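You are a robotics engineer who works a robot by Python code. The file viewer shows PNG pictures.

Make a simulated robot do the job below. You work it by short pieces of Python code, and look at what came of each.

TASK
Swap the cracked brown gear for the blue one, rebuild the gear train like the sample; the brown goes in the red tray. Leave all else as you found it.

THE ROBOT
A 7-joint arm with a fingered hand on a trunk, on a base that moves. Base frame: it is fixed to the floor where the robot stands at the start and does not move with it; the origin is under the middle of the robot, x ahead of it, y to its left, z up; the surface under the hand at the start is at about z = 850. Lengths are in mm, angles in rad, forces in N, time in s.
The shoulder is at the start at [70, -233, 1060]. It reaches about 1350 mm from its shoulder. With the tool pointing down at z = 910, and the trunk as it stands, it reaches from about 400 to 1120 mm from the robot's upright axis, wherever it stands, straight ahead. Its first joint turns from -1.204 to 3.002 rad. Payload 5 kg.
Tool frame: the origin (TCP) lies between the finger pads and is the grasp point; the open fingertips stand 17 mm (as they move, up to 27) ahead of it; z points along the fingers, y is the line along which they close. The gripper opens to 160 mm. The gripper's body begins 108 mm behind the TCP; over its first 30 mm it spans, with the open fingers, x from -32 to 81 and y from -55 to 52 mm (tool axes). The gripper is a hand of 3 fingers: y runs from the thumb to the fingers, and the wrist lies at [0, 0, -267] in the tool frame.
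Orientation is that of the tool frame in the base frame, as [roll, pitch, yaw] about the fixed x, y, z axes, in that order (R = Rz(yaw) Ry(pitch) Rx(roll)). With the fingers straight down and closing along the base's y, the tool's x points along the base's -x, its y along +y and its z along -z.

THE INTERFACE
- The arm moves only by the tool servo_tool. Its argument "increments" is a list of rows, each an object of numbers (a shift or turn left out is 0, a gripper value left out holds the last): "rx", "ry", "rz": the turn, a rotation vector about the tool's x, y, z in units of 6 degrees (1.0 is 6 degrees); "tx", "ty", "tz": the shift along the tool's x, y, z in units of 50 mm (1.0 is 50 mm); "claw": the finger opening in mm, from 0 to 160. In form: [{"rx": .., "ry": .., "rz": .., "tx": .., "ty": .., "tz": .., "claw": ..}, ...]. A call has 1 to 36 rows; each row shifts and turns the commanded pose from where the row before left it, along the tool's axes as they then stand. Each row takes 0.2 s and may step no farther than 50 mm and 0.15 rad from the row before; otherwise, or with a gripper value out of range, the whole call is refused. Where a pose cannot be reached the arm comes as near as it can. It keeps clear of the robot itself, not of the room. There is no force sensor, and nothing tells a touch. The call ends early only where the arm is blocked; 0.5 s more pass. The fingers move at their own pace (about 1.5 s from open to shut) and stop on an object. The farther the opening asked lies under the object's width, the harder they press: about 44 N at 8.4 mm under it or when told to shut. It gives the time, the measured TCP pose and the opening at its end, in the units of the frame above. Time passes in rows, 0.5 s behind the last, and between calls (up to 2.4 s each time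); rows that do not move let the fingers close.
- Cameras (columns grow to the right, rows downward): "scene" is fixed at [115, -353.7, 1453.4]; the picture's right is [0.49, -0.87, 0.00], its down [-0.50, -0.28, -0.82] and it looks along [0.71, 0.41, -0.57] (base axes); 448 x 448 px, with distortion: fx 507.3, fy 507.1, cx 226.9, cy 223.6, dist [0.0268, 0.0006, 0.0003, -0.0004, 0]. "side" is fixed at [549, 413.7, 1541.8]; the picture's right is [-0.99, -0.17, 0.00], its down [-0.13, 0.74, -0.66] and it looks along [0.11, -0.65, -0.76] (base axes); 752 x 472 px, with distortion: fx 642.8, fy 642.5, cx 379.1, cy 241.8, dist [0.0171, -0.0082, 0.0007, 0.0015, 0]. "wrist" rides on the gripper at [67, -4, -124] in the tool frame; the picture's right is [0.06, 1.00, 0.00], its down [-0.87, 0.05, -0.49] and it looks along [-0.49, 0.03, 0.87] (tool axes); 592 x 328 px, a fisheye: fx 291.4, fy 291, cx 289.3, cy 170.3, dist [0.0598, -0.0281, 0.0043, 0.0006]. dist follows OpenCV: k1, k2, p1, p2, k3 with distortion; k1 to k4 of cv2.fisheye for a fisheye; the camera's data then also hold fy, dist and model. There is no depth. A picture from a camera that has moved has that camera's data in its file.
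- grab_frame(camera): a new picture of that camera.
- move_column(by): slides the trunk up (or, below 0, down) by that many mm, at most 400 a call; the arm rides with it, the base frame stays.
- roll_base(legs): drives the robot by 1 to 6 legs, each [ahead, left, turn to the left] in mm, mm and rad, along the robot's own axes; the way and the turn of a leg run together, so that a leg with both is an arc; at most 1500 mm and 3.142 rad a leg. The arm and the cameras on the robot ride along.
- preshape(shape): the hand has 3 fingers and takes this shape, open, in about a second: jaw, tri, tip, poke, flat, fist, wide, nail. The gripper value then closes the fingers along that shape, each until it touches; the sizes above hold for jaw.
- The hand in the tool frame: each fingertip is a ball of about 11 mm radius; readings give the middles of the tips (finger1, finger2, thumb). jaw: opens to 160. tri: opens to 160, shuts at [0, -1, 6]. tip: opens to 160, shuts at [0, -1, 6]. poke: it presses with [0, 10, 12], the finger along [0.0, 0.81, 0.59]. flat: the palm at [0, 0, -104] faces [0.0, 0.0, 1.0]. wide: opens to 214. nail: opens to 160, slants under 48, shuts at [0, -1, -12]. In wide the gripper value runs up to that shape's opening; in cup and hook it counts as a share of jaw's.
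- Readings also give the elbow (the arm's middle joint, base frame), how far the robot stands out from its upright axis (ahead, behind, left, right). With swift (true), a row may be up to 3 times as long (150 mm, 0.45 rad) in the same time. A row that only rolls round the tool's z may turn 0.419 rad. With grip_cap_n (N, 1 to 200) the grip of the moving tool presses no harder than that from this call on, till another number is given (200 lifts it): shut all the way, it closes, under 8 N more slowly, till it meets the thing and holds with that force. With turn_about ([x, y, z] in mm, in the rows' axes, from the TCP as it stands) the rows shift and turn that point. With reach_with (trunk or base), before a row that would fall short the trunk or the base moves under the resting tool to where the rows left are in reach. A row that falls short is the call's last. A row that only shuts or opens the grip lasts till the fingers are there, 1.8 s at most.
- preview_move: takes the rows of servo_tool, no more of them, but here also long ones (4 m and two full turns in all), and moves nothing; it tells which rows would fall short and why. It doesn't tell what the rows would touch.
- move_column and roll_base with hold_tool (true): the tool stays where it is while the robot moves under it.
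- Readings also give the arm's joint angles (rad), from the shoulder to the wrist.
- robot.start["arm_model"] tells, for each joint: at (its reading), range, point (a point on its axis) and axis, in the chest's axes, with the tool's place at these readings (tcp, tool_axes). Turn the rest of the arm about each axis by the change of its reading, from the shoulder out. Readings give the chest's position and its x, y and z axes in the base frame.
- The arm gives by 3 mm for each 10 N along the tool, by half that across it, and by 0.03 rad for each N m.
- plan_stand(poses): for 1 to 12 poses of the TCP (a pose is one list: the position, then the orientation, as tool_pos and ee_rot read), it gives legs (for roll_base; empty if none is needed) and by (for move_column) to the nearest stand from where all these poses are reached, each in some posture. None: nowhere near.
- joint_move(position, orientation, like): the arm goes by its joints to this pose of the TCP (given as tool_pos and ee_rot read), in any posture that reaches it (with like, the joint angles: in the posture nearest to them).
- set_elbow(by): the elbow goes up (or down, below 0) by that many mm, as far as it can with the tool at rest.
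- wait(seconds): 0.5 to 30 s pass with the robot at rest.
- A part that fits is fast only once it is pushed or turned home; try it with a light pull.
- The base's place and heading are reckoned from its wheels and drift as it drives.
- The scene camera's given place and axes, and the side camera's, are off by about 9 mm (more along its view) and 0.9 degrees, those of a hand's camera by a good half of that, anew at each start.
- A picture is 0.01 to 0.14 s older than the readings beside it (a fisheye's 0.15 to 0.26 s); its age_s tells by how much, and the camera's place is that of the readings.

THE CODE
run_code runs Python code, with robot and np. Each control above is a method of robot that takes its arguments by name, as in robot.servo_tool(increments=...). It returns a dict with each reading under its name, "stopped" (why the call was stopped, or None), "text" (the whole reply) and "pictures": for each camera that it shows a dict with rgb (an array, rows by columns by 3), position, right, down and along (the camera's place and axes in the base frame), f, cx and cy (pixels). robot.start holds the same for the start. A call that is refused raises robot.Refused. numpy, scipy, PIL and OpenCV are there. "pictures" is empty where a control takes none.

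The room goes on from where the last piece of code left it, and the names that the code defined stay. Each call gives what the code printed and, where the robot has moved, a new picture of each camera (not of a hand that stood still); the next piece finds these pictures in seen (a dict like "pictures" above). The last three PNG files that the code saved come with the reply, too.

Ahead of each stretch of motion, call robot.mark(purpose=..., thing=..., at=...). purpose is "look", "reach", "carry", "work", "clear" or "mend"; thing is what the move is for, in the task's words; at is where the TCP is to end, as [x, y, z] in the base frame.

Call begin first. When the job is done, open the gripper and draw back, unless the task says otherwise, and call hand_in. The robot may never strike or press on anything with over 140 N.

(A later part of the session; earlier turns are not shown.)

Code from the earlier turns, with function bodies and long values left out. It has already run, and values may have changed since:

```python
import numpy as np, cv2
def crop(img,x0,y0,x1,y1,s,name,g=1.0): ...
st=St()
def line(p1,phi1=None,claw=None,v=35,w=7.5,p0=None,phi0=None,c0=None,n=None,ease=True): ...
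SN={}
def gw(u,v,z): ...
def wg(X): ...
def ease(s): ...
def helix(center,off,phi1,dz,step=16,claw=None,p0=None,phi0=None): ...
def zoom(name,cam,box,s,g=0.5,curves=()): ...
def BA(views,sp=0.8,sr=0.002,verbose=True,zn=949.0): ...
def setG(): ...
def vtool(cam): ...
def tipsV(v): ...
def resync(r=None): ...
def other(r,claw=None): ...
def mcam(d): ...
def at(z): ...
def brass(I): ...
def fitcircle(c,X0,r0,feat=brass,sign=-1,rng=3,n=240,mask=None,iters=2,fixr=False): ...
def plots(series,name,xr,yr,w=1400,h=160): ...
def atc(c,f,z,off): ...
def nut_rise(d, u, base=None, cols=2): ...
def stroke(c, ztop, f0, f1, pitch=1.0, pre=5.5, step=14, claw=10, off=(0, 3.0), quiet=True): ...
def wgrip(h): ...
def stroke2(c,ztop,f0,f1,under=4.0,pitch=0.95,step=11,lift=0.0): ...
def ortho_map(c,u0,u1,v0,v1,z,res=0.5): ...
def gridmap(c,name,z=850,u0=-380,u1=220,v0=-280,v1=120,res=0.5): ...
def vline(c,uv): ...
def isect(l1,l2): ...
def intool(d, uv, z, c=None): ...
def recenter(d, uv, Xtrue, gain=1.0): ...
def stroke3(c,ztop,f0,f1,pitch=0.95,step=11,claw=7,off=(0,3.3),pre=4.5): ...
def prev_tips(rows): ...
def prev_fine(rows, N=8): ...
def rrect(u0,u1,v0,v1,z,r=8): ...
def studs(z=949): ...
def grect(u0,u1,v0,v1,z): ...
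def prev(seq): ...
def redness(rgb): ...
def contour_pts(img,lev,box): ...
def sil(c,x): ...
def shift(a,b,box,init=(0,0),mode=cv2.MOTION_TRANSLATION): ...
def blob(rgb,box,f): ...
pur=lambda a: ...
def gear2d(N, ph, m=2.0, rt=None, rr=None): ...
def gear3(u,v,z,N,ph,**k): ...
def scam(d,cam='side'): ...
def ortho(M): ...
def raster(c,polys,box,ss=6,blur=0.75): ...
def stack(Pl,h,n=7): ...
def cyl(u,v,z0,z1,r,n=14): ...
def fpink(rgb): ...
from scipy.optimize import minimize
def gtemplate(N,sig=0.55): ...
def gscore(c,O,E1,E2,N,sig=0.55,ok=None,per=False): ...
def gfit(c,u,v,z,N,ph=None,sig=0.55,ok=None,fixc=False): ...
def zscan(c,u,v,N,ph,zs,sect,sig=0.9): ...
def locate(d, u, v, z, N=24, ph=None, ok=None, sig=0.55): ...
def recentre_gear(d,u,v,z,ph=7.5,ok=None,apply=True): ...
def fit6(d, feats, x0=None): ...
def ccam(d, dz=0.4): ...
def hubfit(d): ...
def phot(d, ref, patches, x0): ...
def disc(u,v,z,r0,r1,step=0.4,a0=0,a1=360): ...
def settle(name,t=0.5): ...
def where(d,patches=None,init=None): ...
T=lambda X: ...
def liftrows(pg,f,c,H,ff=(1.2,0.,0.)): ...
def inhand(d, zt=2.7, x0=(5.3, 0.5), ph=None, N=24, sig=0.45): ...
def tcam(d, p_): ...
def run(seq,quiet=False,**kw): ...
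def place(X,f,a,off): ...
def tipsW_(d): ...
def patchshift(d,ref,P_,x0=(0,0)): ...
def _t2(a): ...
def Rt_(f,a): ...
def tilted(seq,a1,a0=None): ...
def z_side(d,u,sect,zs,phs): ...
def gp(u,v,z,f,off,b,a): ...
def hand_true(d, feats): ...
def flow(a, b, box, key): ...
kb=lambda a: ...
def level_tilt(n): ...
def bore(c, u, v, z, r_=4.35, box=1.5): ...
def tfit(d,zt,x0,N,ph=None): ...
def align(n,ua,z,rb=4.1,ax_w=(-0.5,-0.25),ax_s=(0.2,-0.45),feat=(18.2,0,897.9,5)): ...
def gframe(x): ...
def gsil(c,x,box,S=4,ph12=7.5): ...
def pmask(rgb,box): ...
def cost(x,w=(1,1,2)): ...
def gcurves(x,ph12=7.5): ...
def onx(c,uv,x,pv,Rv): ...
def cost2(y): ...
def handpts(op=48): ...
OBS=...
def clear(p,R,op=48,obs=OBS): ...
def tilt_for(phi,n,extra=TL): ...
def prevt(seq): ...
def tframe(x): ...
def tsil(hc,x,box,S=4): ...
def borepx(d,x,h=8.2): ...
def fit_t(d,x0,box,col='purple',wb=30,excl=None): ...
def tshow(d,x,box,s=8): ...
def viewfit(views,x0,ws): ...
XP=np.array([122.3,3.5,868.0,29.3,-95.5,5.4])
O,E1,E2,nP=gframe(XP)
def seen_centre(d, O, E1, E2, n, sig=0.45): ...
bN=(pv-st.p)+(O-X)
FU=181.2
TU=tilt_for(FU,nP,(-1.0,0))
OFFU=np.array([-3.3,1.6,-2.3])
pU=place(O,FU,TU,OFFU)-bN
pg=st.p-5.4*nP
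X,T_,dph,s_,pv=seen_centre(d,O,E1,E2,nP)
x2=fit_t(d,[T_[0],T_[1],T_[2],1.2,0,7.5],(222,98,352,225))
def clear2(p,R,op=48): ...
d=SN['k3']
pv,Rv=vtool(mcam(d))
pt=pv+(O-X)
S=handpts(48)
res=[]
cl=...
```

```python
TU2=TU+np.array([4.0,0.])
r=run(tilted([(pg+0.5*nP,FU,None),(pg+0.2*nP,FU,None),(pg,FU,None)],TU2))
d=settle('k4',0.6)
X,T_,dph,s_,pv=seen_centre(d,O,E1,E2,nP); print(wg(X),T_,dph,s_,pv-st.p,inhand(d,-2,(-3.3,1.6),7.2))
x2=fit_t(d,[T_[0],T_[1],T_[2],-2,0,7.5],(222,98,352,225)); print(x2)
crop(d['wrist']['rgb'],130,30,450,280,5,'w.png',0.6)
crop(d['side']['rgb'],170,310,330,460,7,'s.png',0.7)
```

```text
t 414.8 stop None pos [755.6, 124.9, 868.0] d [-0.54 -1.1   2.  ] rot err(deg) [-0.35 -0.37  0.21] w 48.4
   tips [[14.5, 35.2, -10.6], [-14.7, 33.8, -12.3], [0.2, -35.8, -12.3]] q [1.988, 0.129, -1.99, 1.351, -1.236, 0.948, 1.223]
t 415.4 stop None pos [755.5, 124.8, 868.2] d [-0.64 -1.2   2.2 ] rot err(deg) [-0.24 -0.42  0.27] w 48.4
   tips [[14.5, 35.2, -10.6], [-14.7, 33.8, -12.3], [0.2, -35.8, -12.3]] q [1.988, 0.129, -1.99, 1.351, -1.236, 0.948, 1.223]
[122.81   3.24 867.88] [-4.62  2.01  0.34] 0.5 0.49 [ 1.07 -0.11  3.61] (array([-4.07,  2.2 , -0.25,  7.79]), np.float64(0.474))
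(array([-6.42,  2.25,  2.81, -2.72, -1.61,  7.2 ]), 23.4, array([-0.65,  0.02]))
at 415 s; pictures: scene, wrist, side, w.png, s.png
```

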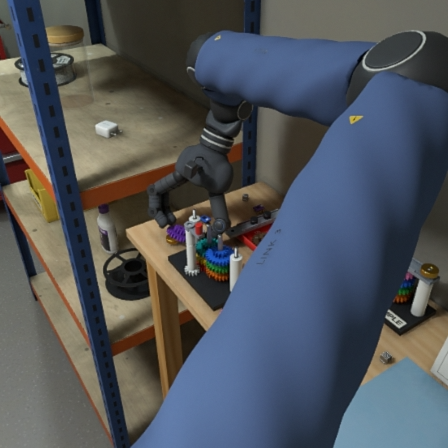

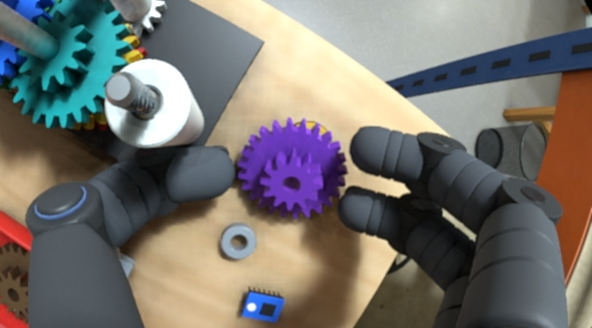

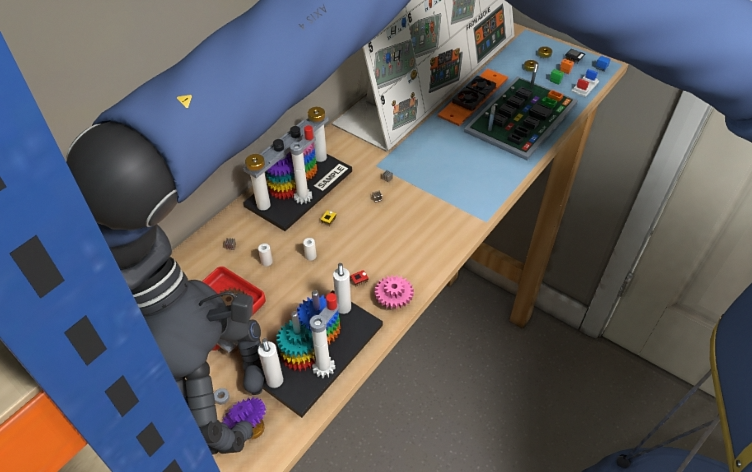

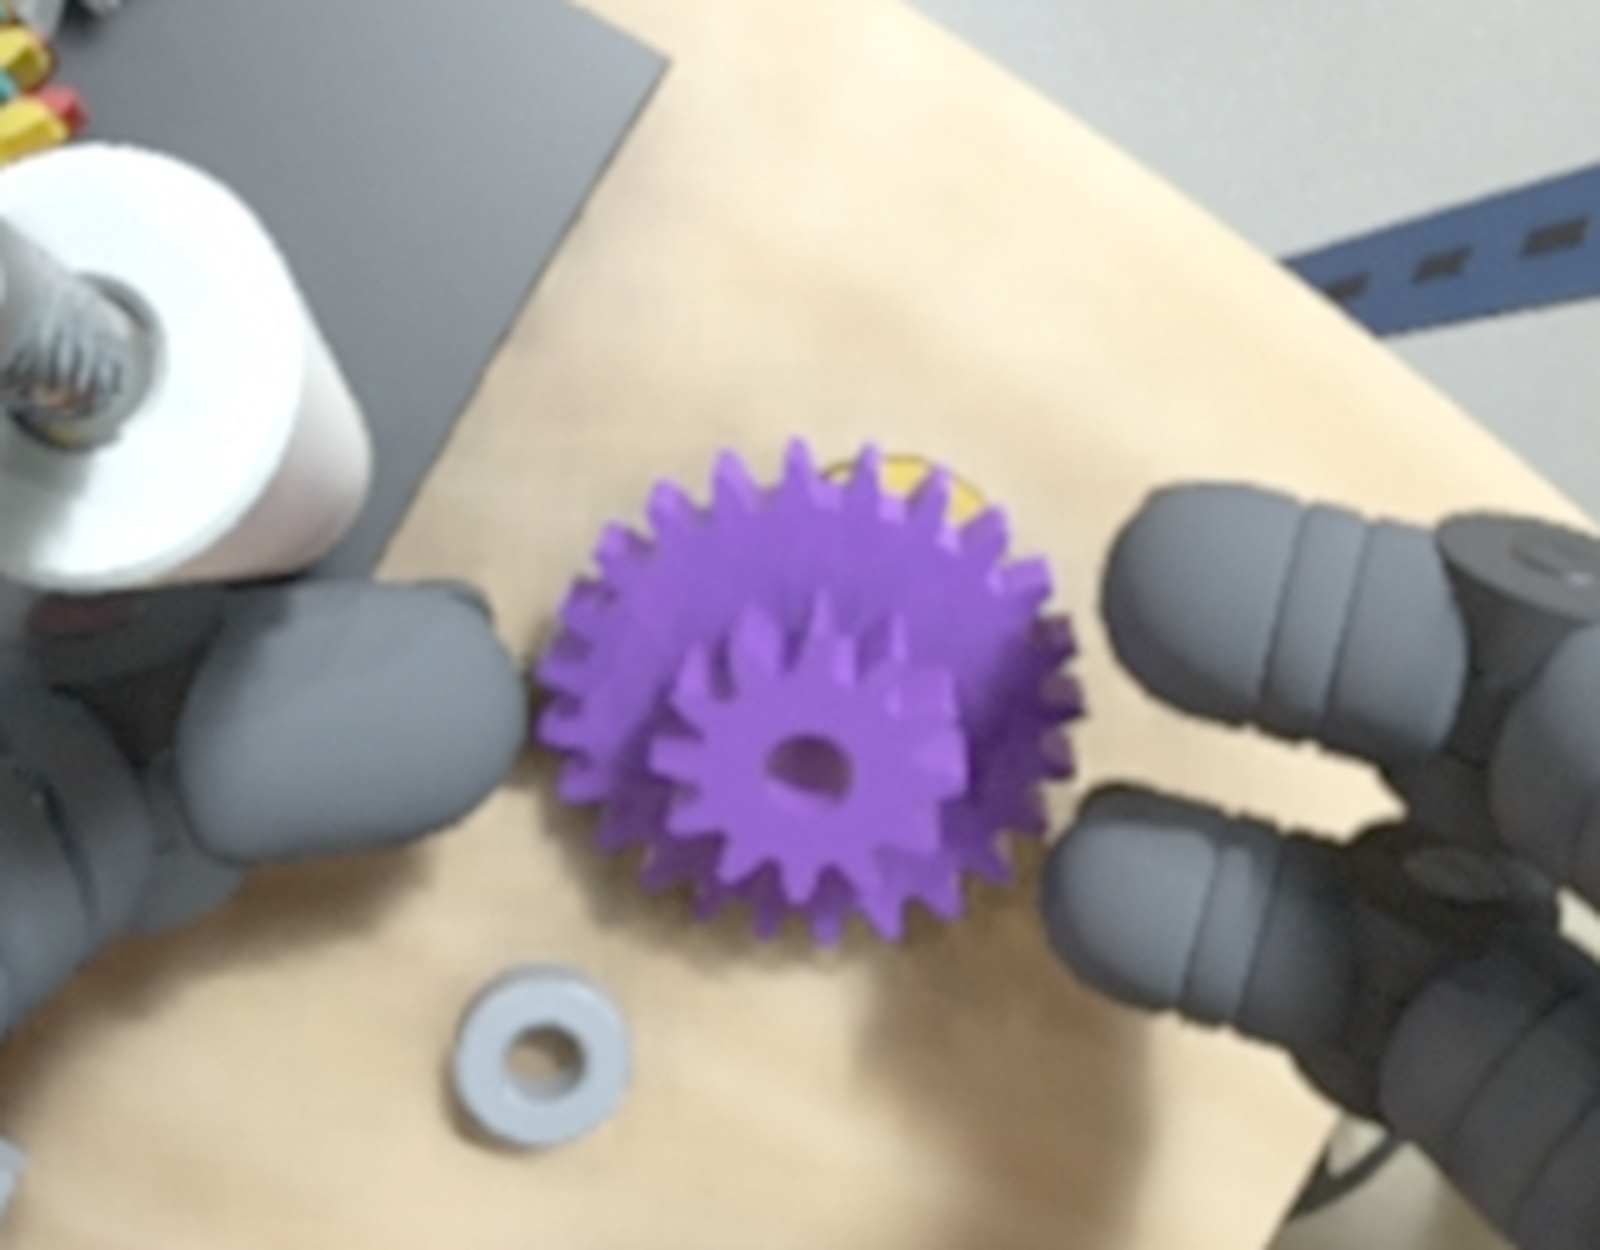

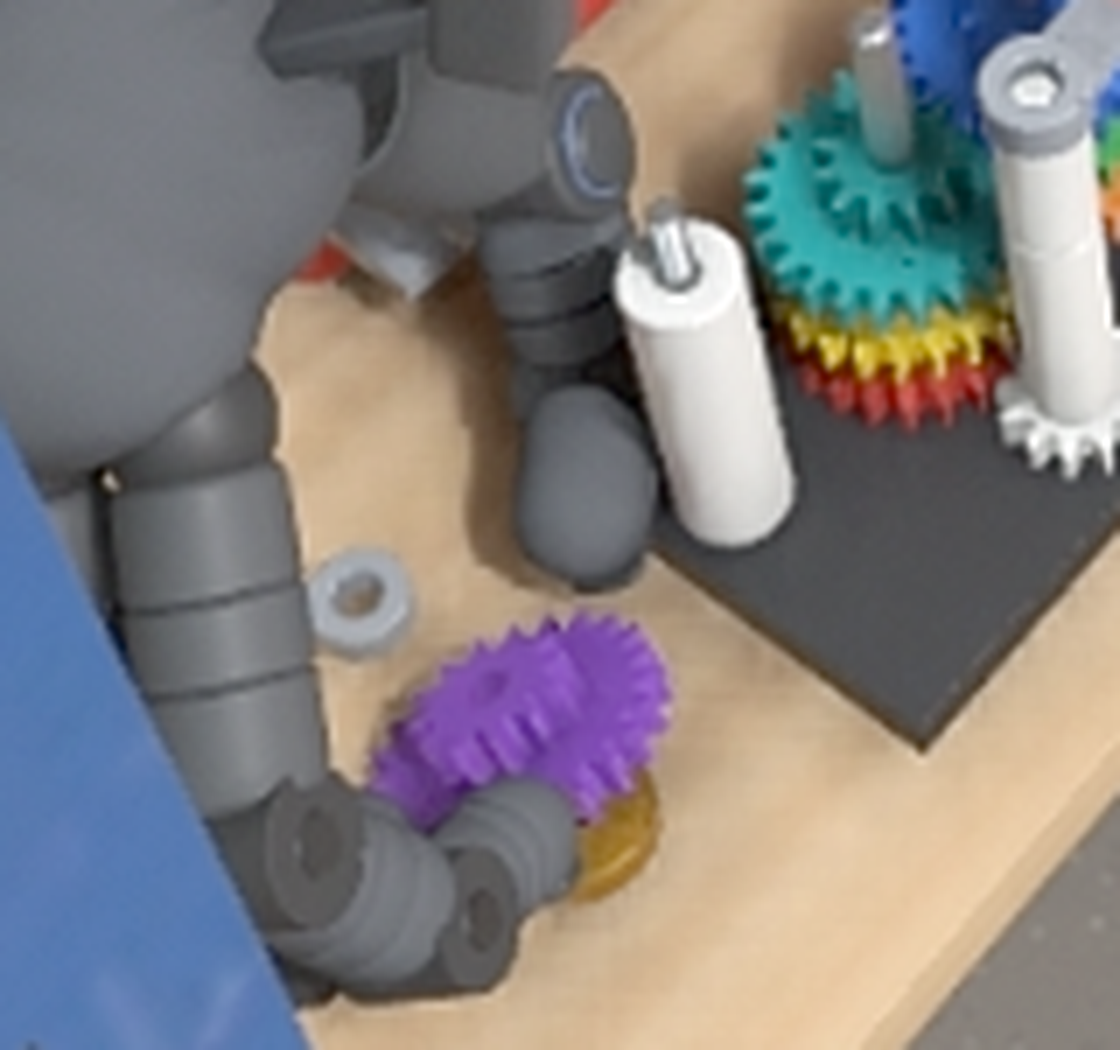

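```python
exU=st.R[:,0].copy(); eyU=st.R[:,1].copy()
p1=pg-2.5*exU+0.3*nP; pg=p1-2.8*nP
TU3=TU+np.array([2.5,0.])
r=run(tilted([(p1,FU,None),(0.5*(p1+pg),FU,None),(pg,FU,None)],TU3))
d=settle('k5',0.6)
X,T_,dph,s_,pv=seen_centre(d,O,E1,E2,nP); print(wg(X),T_,dph,s_,pv-st.p,inhand(d,-2,(-2,1.6),7.2))
x2=fit_t(d,[T_[0],T_[1],T_[2],-1,0,7.5],(222,98,352,225)); print(x2)
crop(d['wrist']['rgb'],130,30,450,280,5,'w.png',0.6)
crop(d['side']['rgb'],170,310,330,460,7,'s.png',0.7)
```

```text
t 416.2 stop None pos [756.7, 125.6, 868.9] d [-0.64 -1.2   6.1 ] rot err(deg) [-1.17 -0.43  0.06] w 48.4
   tips [[14.5, 35.2, -10.6], [-14.7, 33.8, -12.3], [0.0, -35.9, -11.4]] q [1.981, 0.136, -1.981, 1.351, -1.23, 0.942, 1.232]
t 416.8 stop None pos [756.7, 125.8, 868.7] d [-0.64 -1.    5.9 ] rot err(deg) [-1.32 -0.5   0.19] w 48.4
   tips [[14.5, 35.2, -10.6], [-14.7, 33.8, -12.3], [0.0, -35.9, -11.4]] q [1.981, 0.134, -1.983, 1.349, -1.232, 0.942, 1.23]
[120.59   3.04 867.65] [-3.11  1.    0.38] 0.3 0.49 [ 0.46 -1.86  6.22] (array([-2.63,  1.18, -0.1 ,  7.33]), np.float64(0.482))
(array([-5.19,  1.23,  3.27, -2.33, -1.96,  6.89]), 24.0, array([-0.92, -0.02]))
at 417 s; pictures: scene, wrist, side, w.png, s.png
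```

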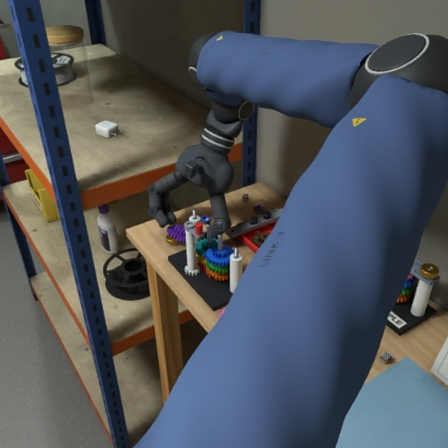

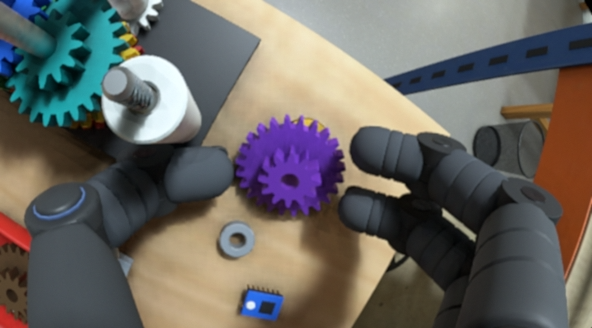

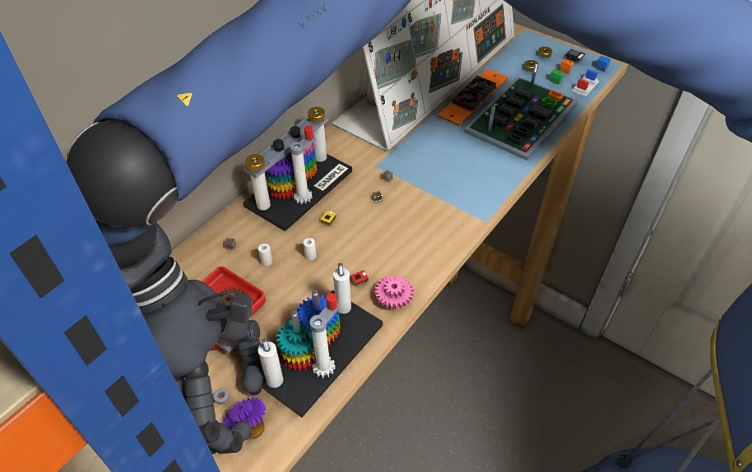

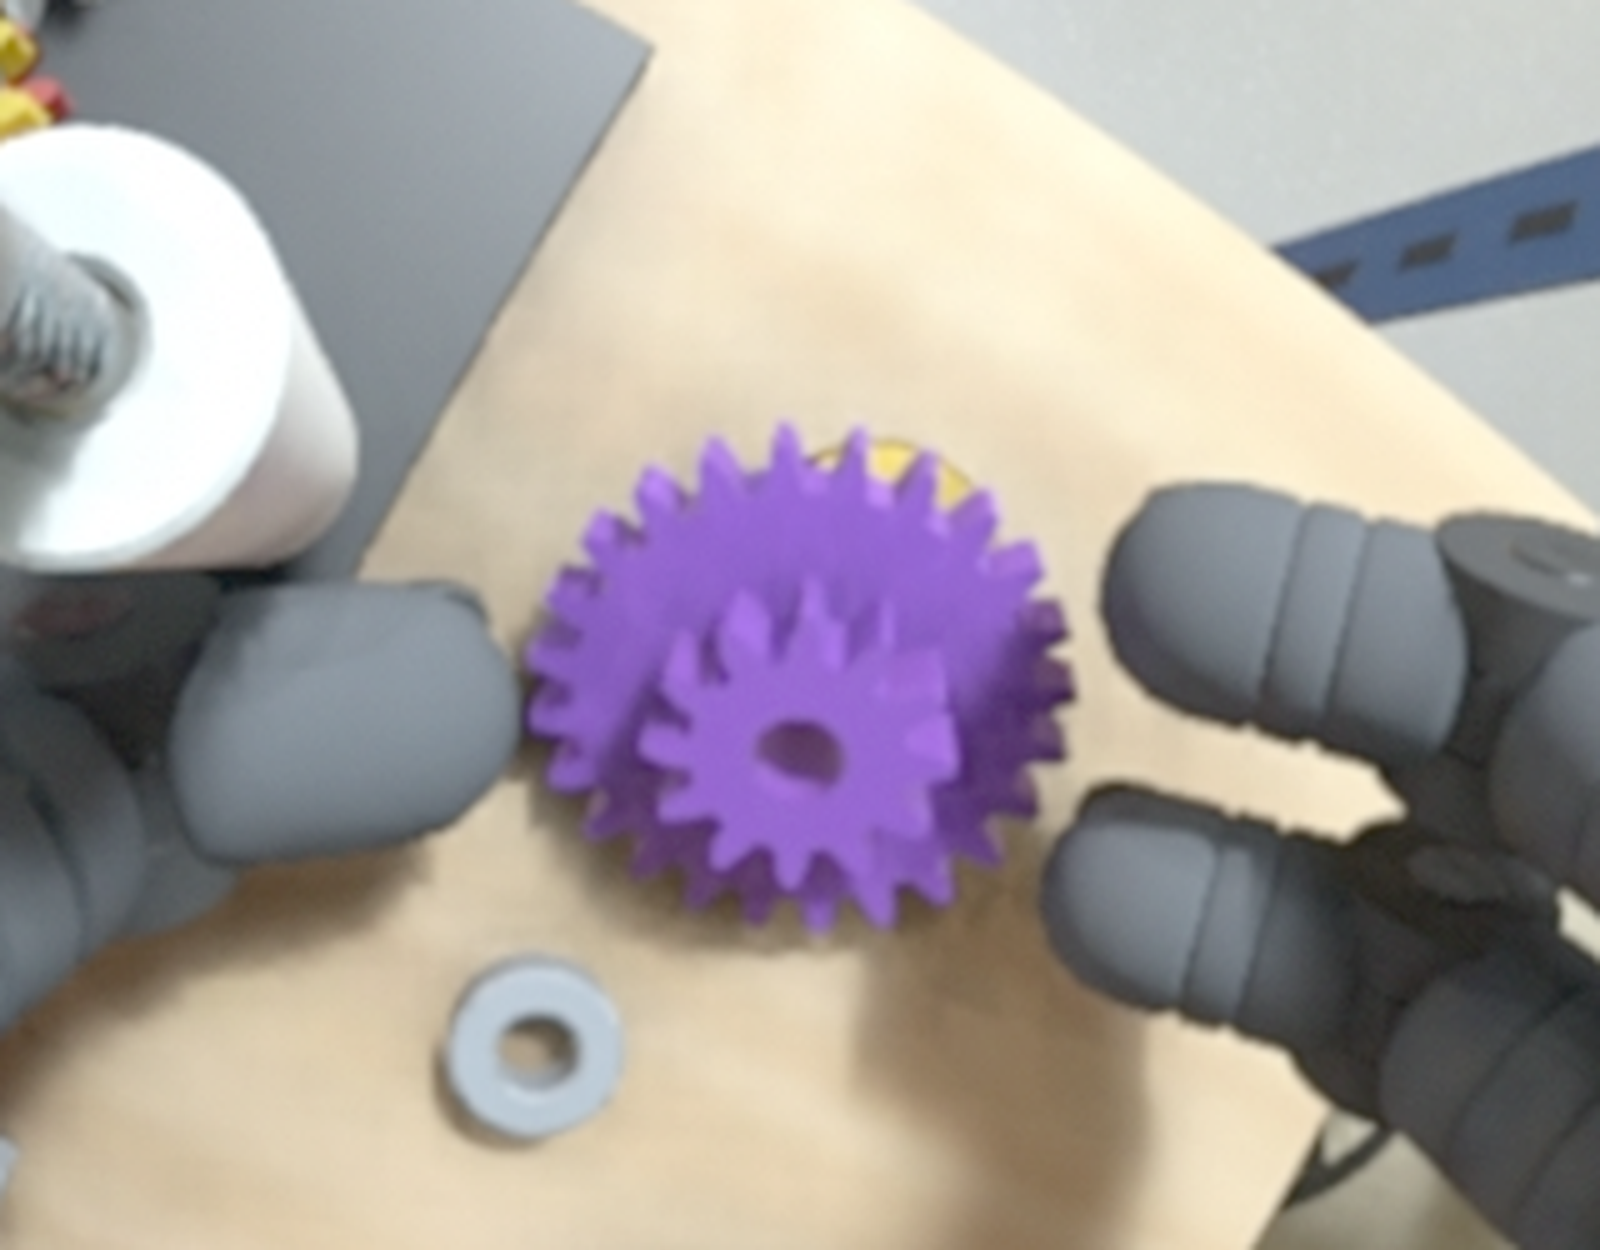

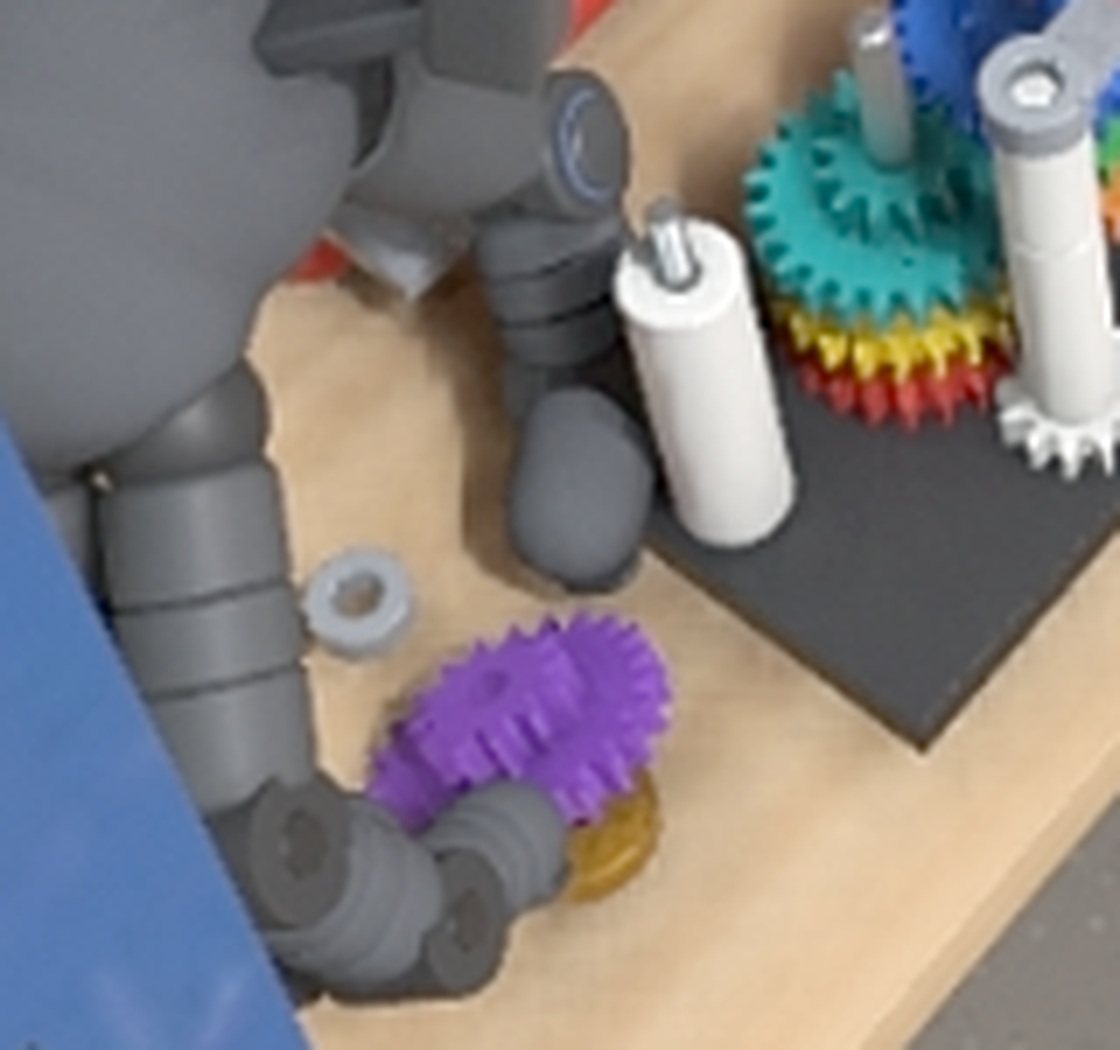

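```python
TU4=TU3+np.array([3.8,0.])
pg=pg+0.6*exU
r=run(tilted([(pg,FU,None),(pg,FU,None),(pg,FU,None)],TU4))
d=settle('k6',0.6)
X,T_,dph,s_,pv=seen_centre(d,O,E1,E2,nP); print(wg(X),T_,dph,s_,pv-st.p,inhand(d,-2,(-3,1.6),7.2))
x2=fit_t(d,[T_[0],T_[1],T_[2],-5,0,7.5],(222,98,352,225)); print(x2)
crop(d['wrist']['rgb'],130,30,450,280,5,'w.png',0.6)
crop(d['side']['rgb'],170,310,330,460,7,'s.png',0.7)
```

```text
t 417.6 stop None pos [755.5, 125.2, 866.1] d [-1.34 -1.6   3.1 ] rot err(deg) [-0.54 -0.34  0.24] w 48.4
   tips [[14.5, 35.2, -10.6], [-14.7, 33.8, -12.3], [0.0, -35.9, -11.4]] q [2.009, 0.093, -2.033, 1.333, -1.241, 0.972, 1.215]
t 418.2 stop None pos [755.4, 125.1, 866.2] d [-1.44 -1.7   3.2 ] rot err(deg) [-0.37 -0.5   0.34] w 48.4
   tips [[14.5, 35.2, -10.6], [-14.7, 33.8, -12.3], [0.8, -34.8, -12.2]] q [2.009, 0.094, -2.032, 1.335, -1.239, 0.97, 1.215]
[121.13   3.38 867.87] [-2.97  1.5  -2.37] 0.5 0.48 [-0.08 -1.25  3.67] (array([-2.4 ,  1.75, -2.3 ,  7.49]), np.float64(0.43))
(array([-5.19,  1.69,  0.79, -5.51, -1.61,  6.59]), 21.9, array([-1.02, -0.04]))
at 418 s; pictures: scene, wrist, side, w.png, s.png
```

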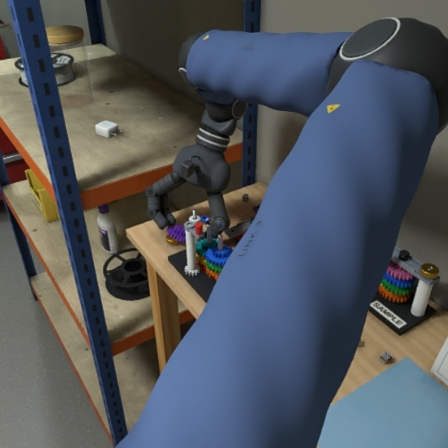

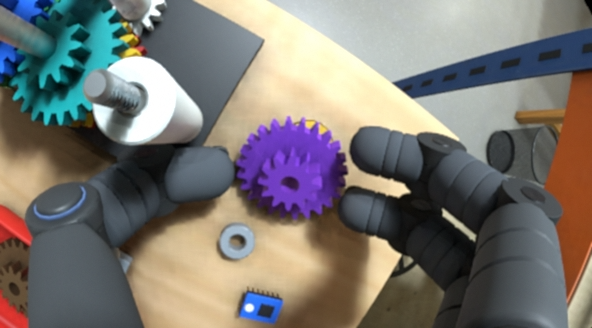

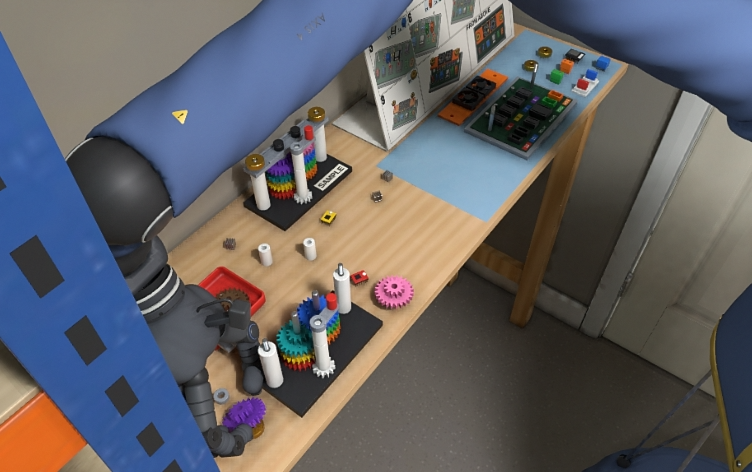

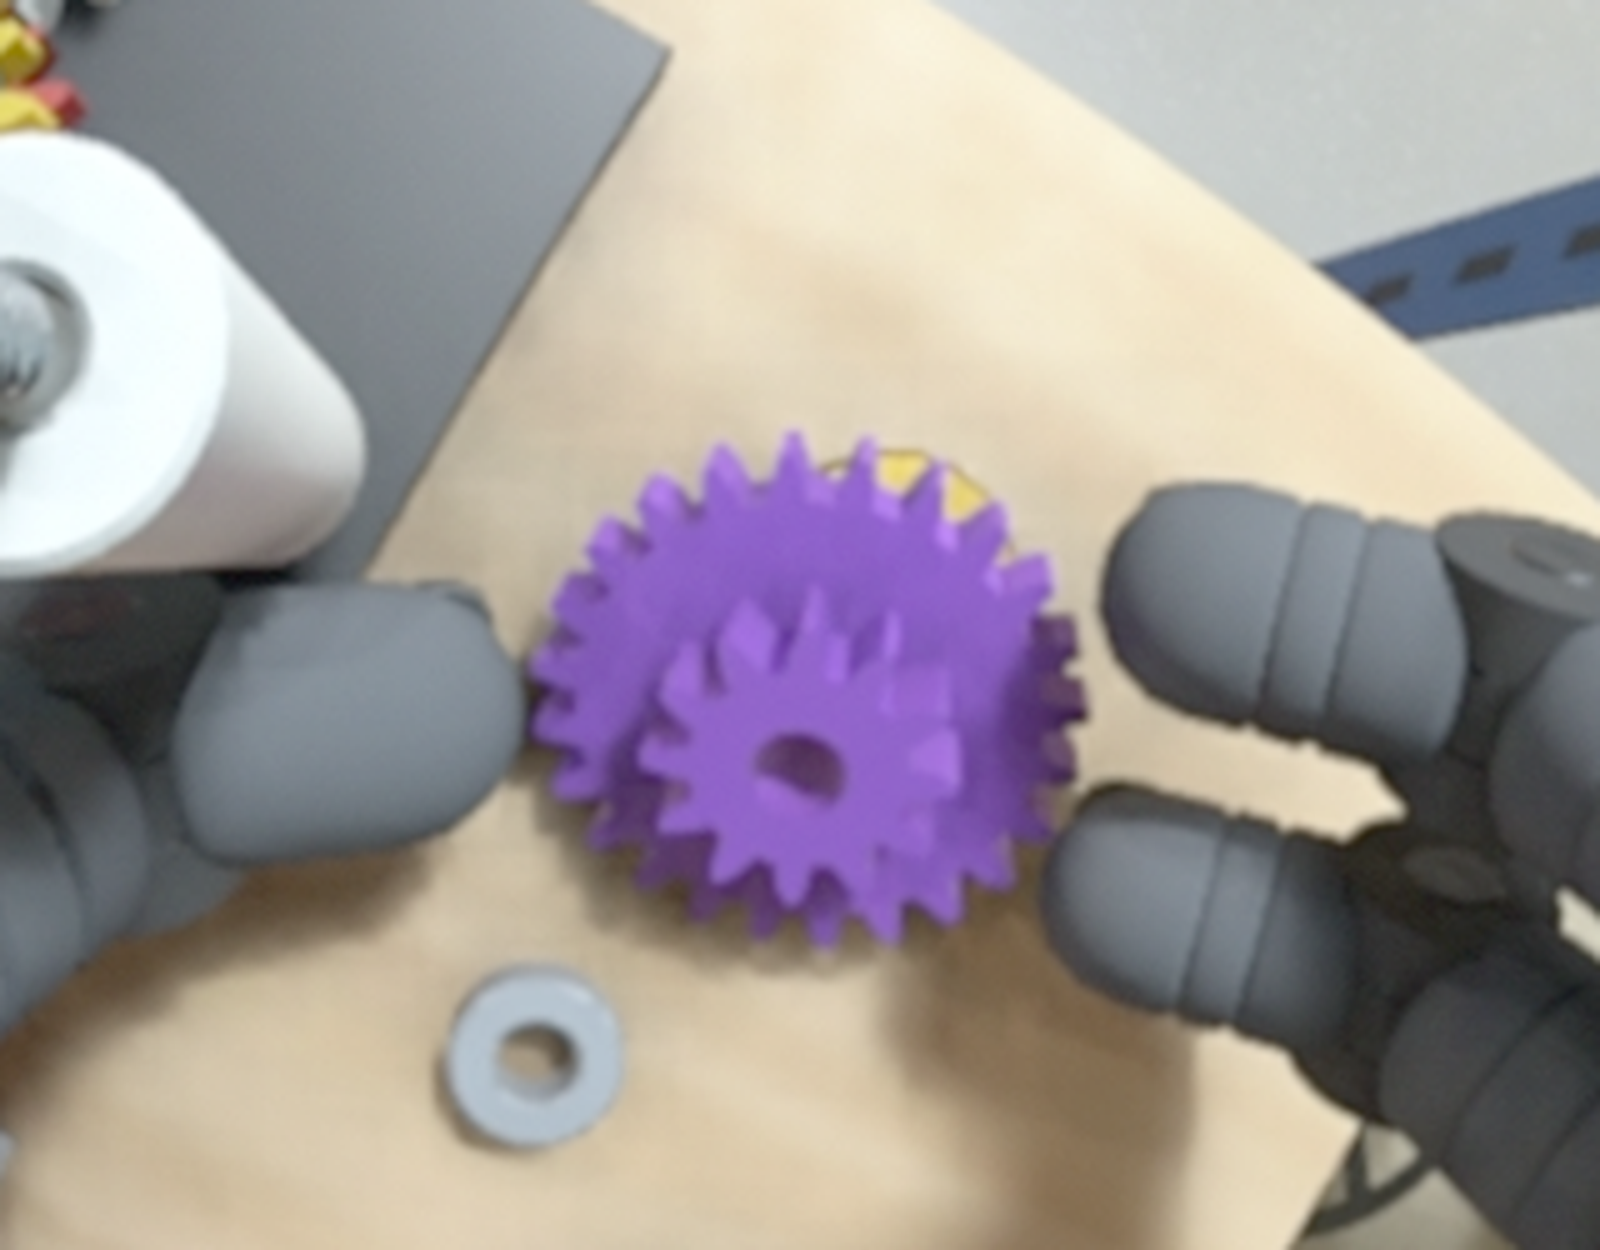

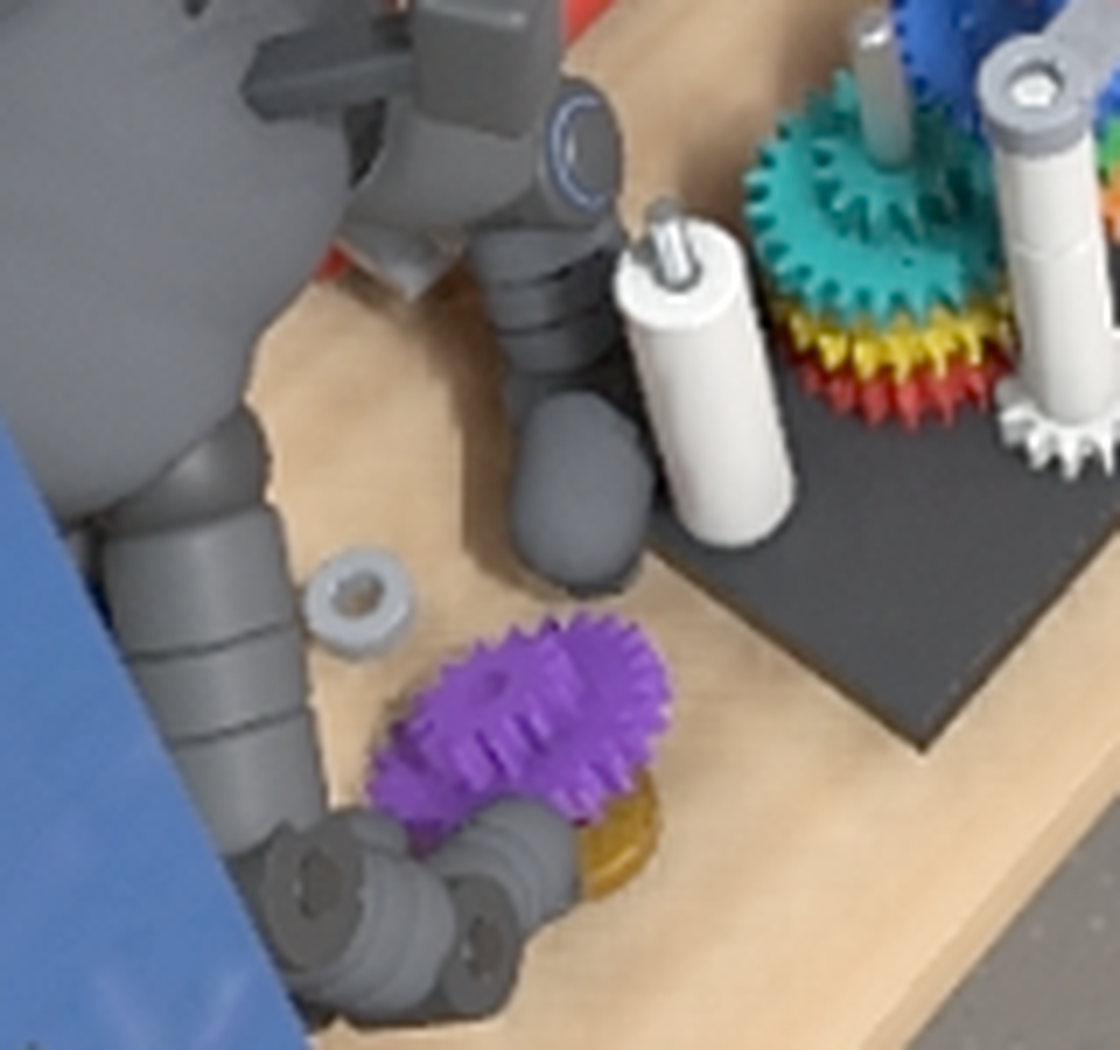

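```python
r=run([(pg,FU,25)],grip_cap_n=7)
d=settle('k7',0.8)
a_=inhand(d,-2,(-3,1.6)); print(a_)
x2=fit_t(d,[a_[0][0],a_[0][1],a_[0][2],-3,0,a_[0][3]],(222,98,352,225)); print(x2)
crop(d['wrist']['rgb'],130,30,450,280,5,'w.png',0.6)
crop(d['side']['rgb'],170,310,330,460,7,'s.png',0.7)
```

```text
t 419.1 stop None pos [755.4, 124.6, 866.6] d [-1.44 -2.2   3.6 ] rot err(deg) [-0.27 -0.49  0.23] w 40.1
   tips [[15.0, 29.2, -12.3], [-14.7, 32.1, -12.0], [-0.3, -31.6, -13.2]] q [2.005, 0.098, -2.028, 1.339, -1.237, 0.967, 1.218]
t 419.9 stop None pos [755.3, 124.7, 866.7] d [-1.54 -2.1   3.7 ] rot err(deg) [-0.16 -0.48  0.19] w 39.4
   tips [[14.7, 27.7, -13.4], [-15.5, 31.3, -11.8], [-0.3, -31.6, -13.2]] q [2.005, 0.098, -2.028, 1.339, -1.236, 0.967, 1.218]
(array([-1.97,  1.33, -3.63,  6.72]), np.float64(0.38))
(array([-5.04,  1.6 , -0.08,  0.58,  0.39,  6.92]), 32.0, array([-0.78, -0.35]))
at 420 s; pictures: scene, wrist, side, w.png, s.png
```

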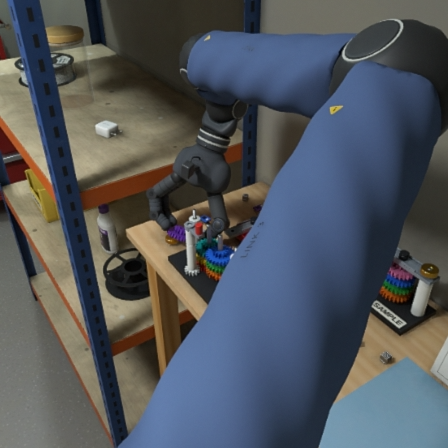

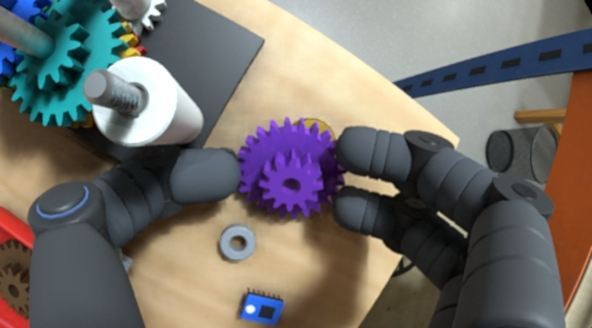

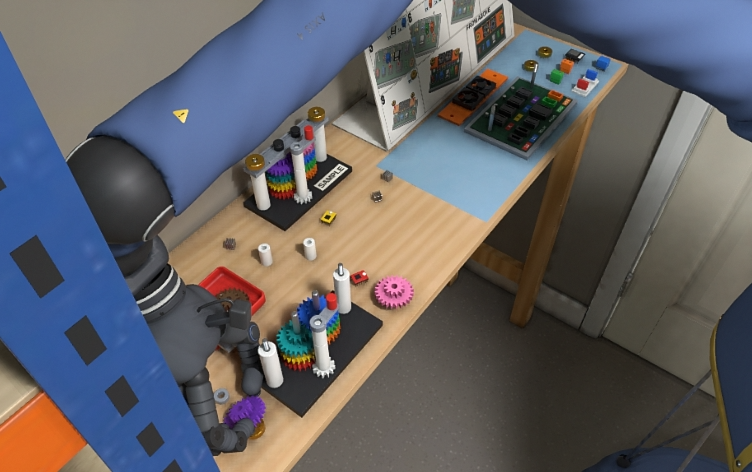

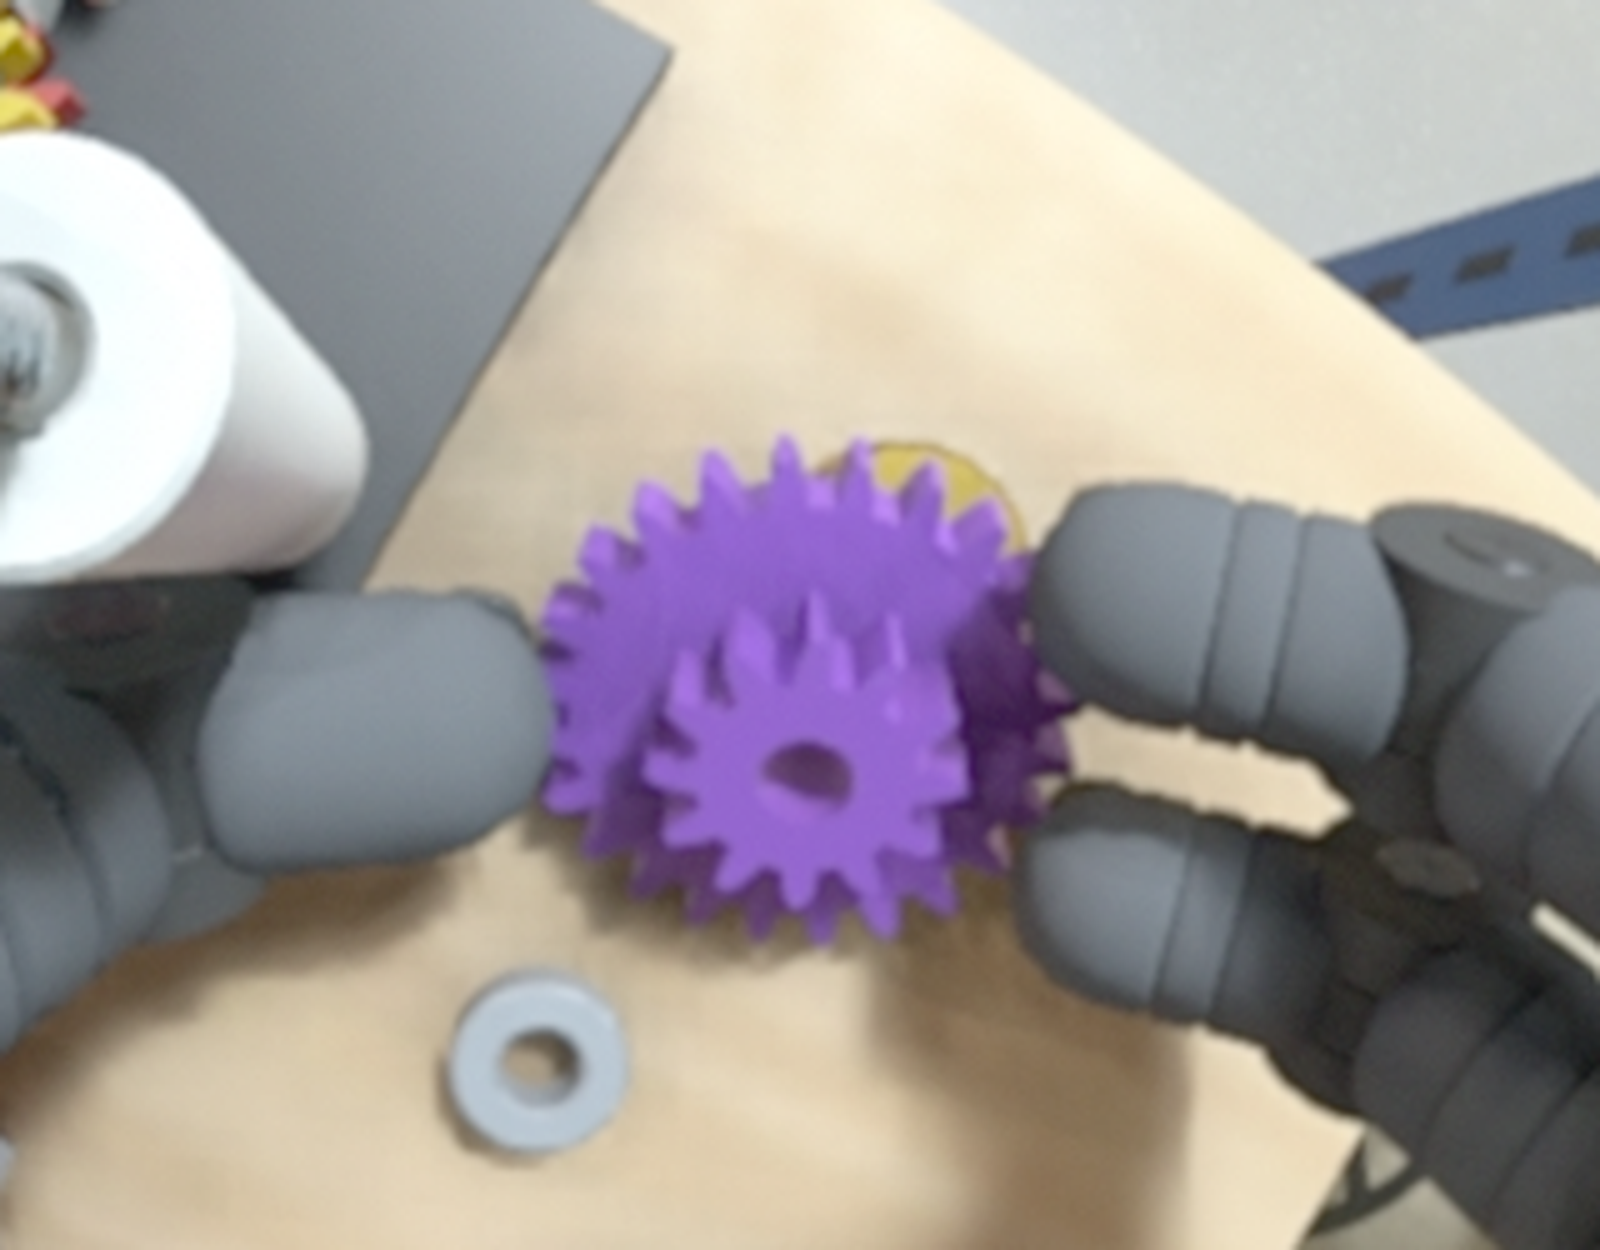

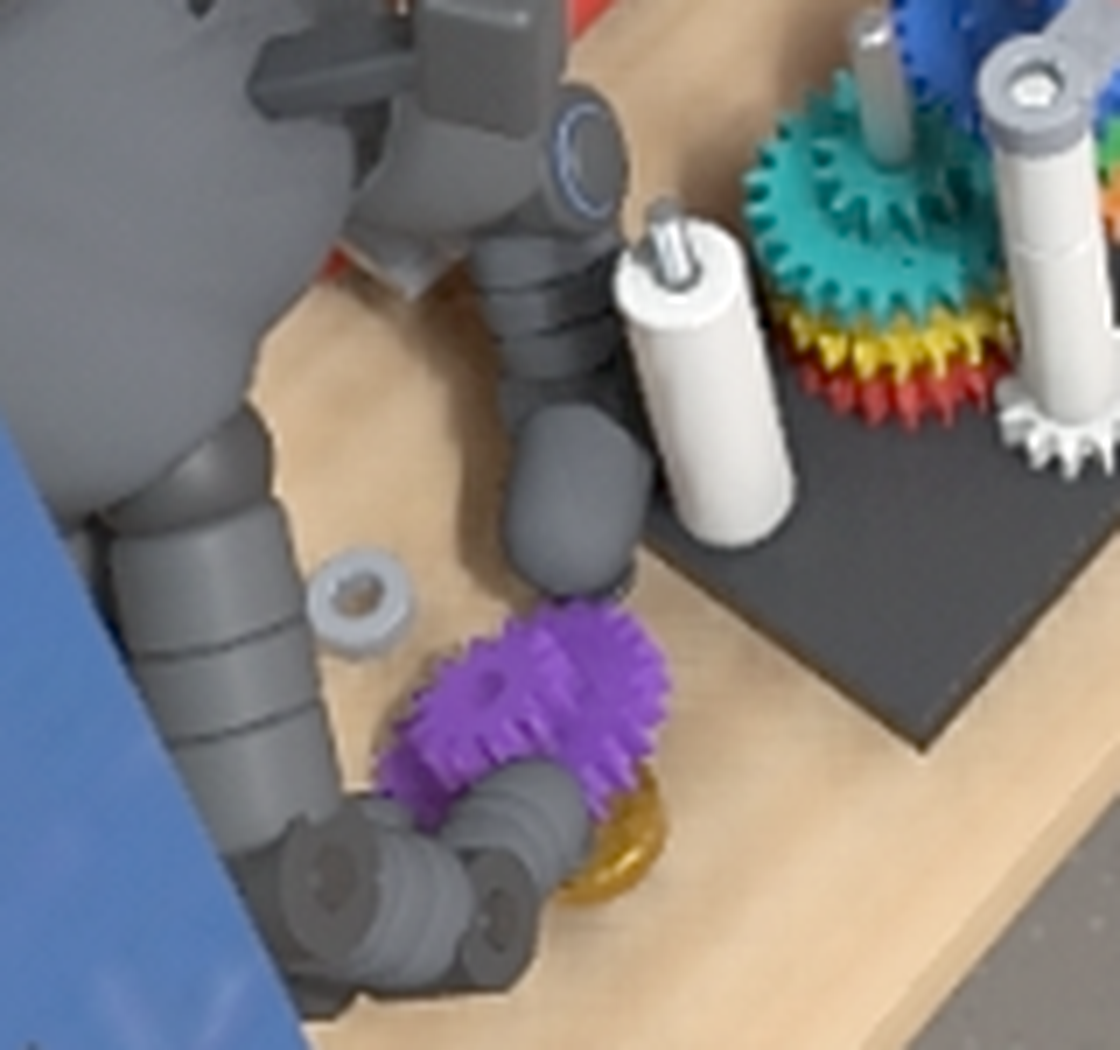

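```python
robot.mark(purpose='carry',thing='purple gear (back onto its axle)',at=list(map(float,gw(21,-2,911))))
ez=-st.R[:,2]
r=run([(pg+ez*h,FU,25) for h in (2,5,9,13,16)])
d=settle('k8',0.8)
a_=inhand(d,-2,(-3,1.6),6.8); print(a_)
x2=fit_t(d,[a_[0][0],a_[0][1],a_[0][2],0,0,a_[0][3]],(222,98,352,225)); print(x2)
kp=lambda a:np.clip((a[...,2]-a[...,1])/(a.sum(2)+30),-0.02,0.2)
print('top',flow('k7','k8',(255,110,300,135),kp),'bottom',flow('k7','k8',(258,203,320,225),kp),'bore',flow('k7','k8',(278,172,304,197),lambda a:a[...,2]))
crop(d['wrist']['rgb'],130,30,450,280,5,'w.png',0.6)
crop(d['side']['rgb'],170,310,330,460,7,'s.png',0.7)
```

```text
t 421.3 stop None pos [763.1, 123.8, 878.9] d [-0.34 -0.2   1.6 ] rot err(deg) [-0.01 -0.36  0.12] w 38.5
   tips [[15.1, 27.9, -12.1], [-14.6, 31.0, -10.3], [-0.4, -33.0, -11.8]] q [2.037, 0.084, -2.066, 1.319, -1.216, 1.016, 1.21]
t 422.1 stop None pos [763.4, 123.6, 878.5] d [-0.04 -0.4   1.2 ] rot err(deg) [-0.01 -0.36  0.12] w 38.5
   tips [[15.1, 27.9, -12.1], [-14.6, 31.0, -10.3], [-0.4, -33.0, -11.8]] q [2.037, 0.086, -2.066, 1.319, -1.216, 1.014, 1.21]
(array([-1.99,  0.82, -3.21,  6.83]), np.float64(0.425))
(array([-5.24,  1.17,  1.25,  1.25,  0.31,  7.27]), 36.5, array([-0.47, -0.24]))
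top [-0.84 -0.56] bottom [-0.88 -1.12] bore [-1.15 -0.84]
at 422 s; pictures: scene, wrist, side, w.png, s.png
```

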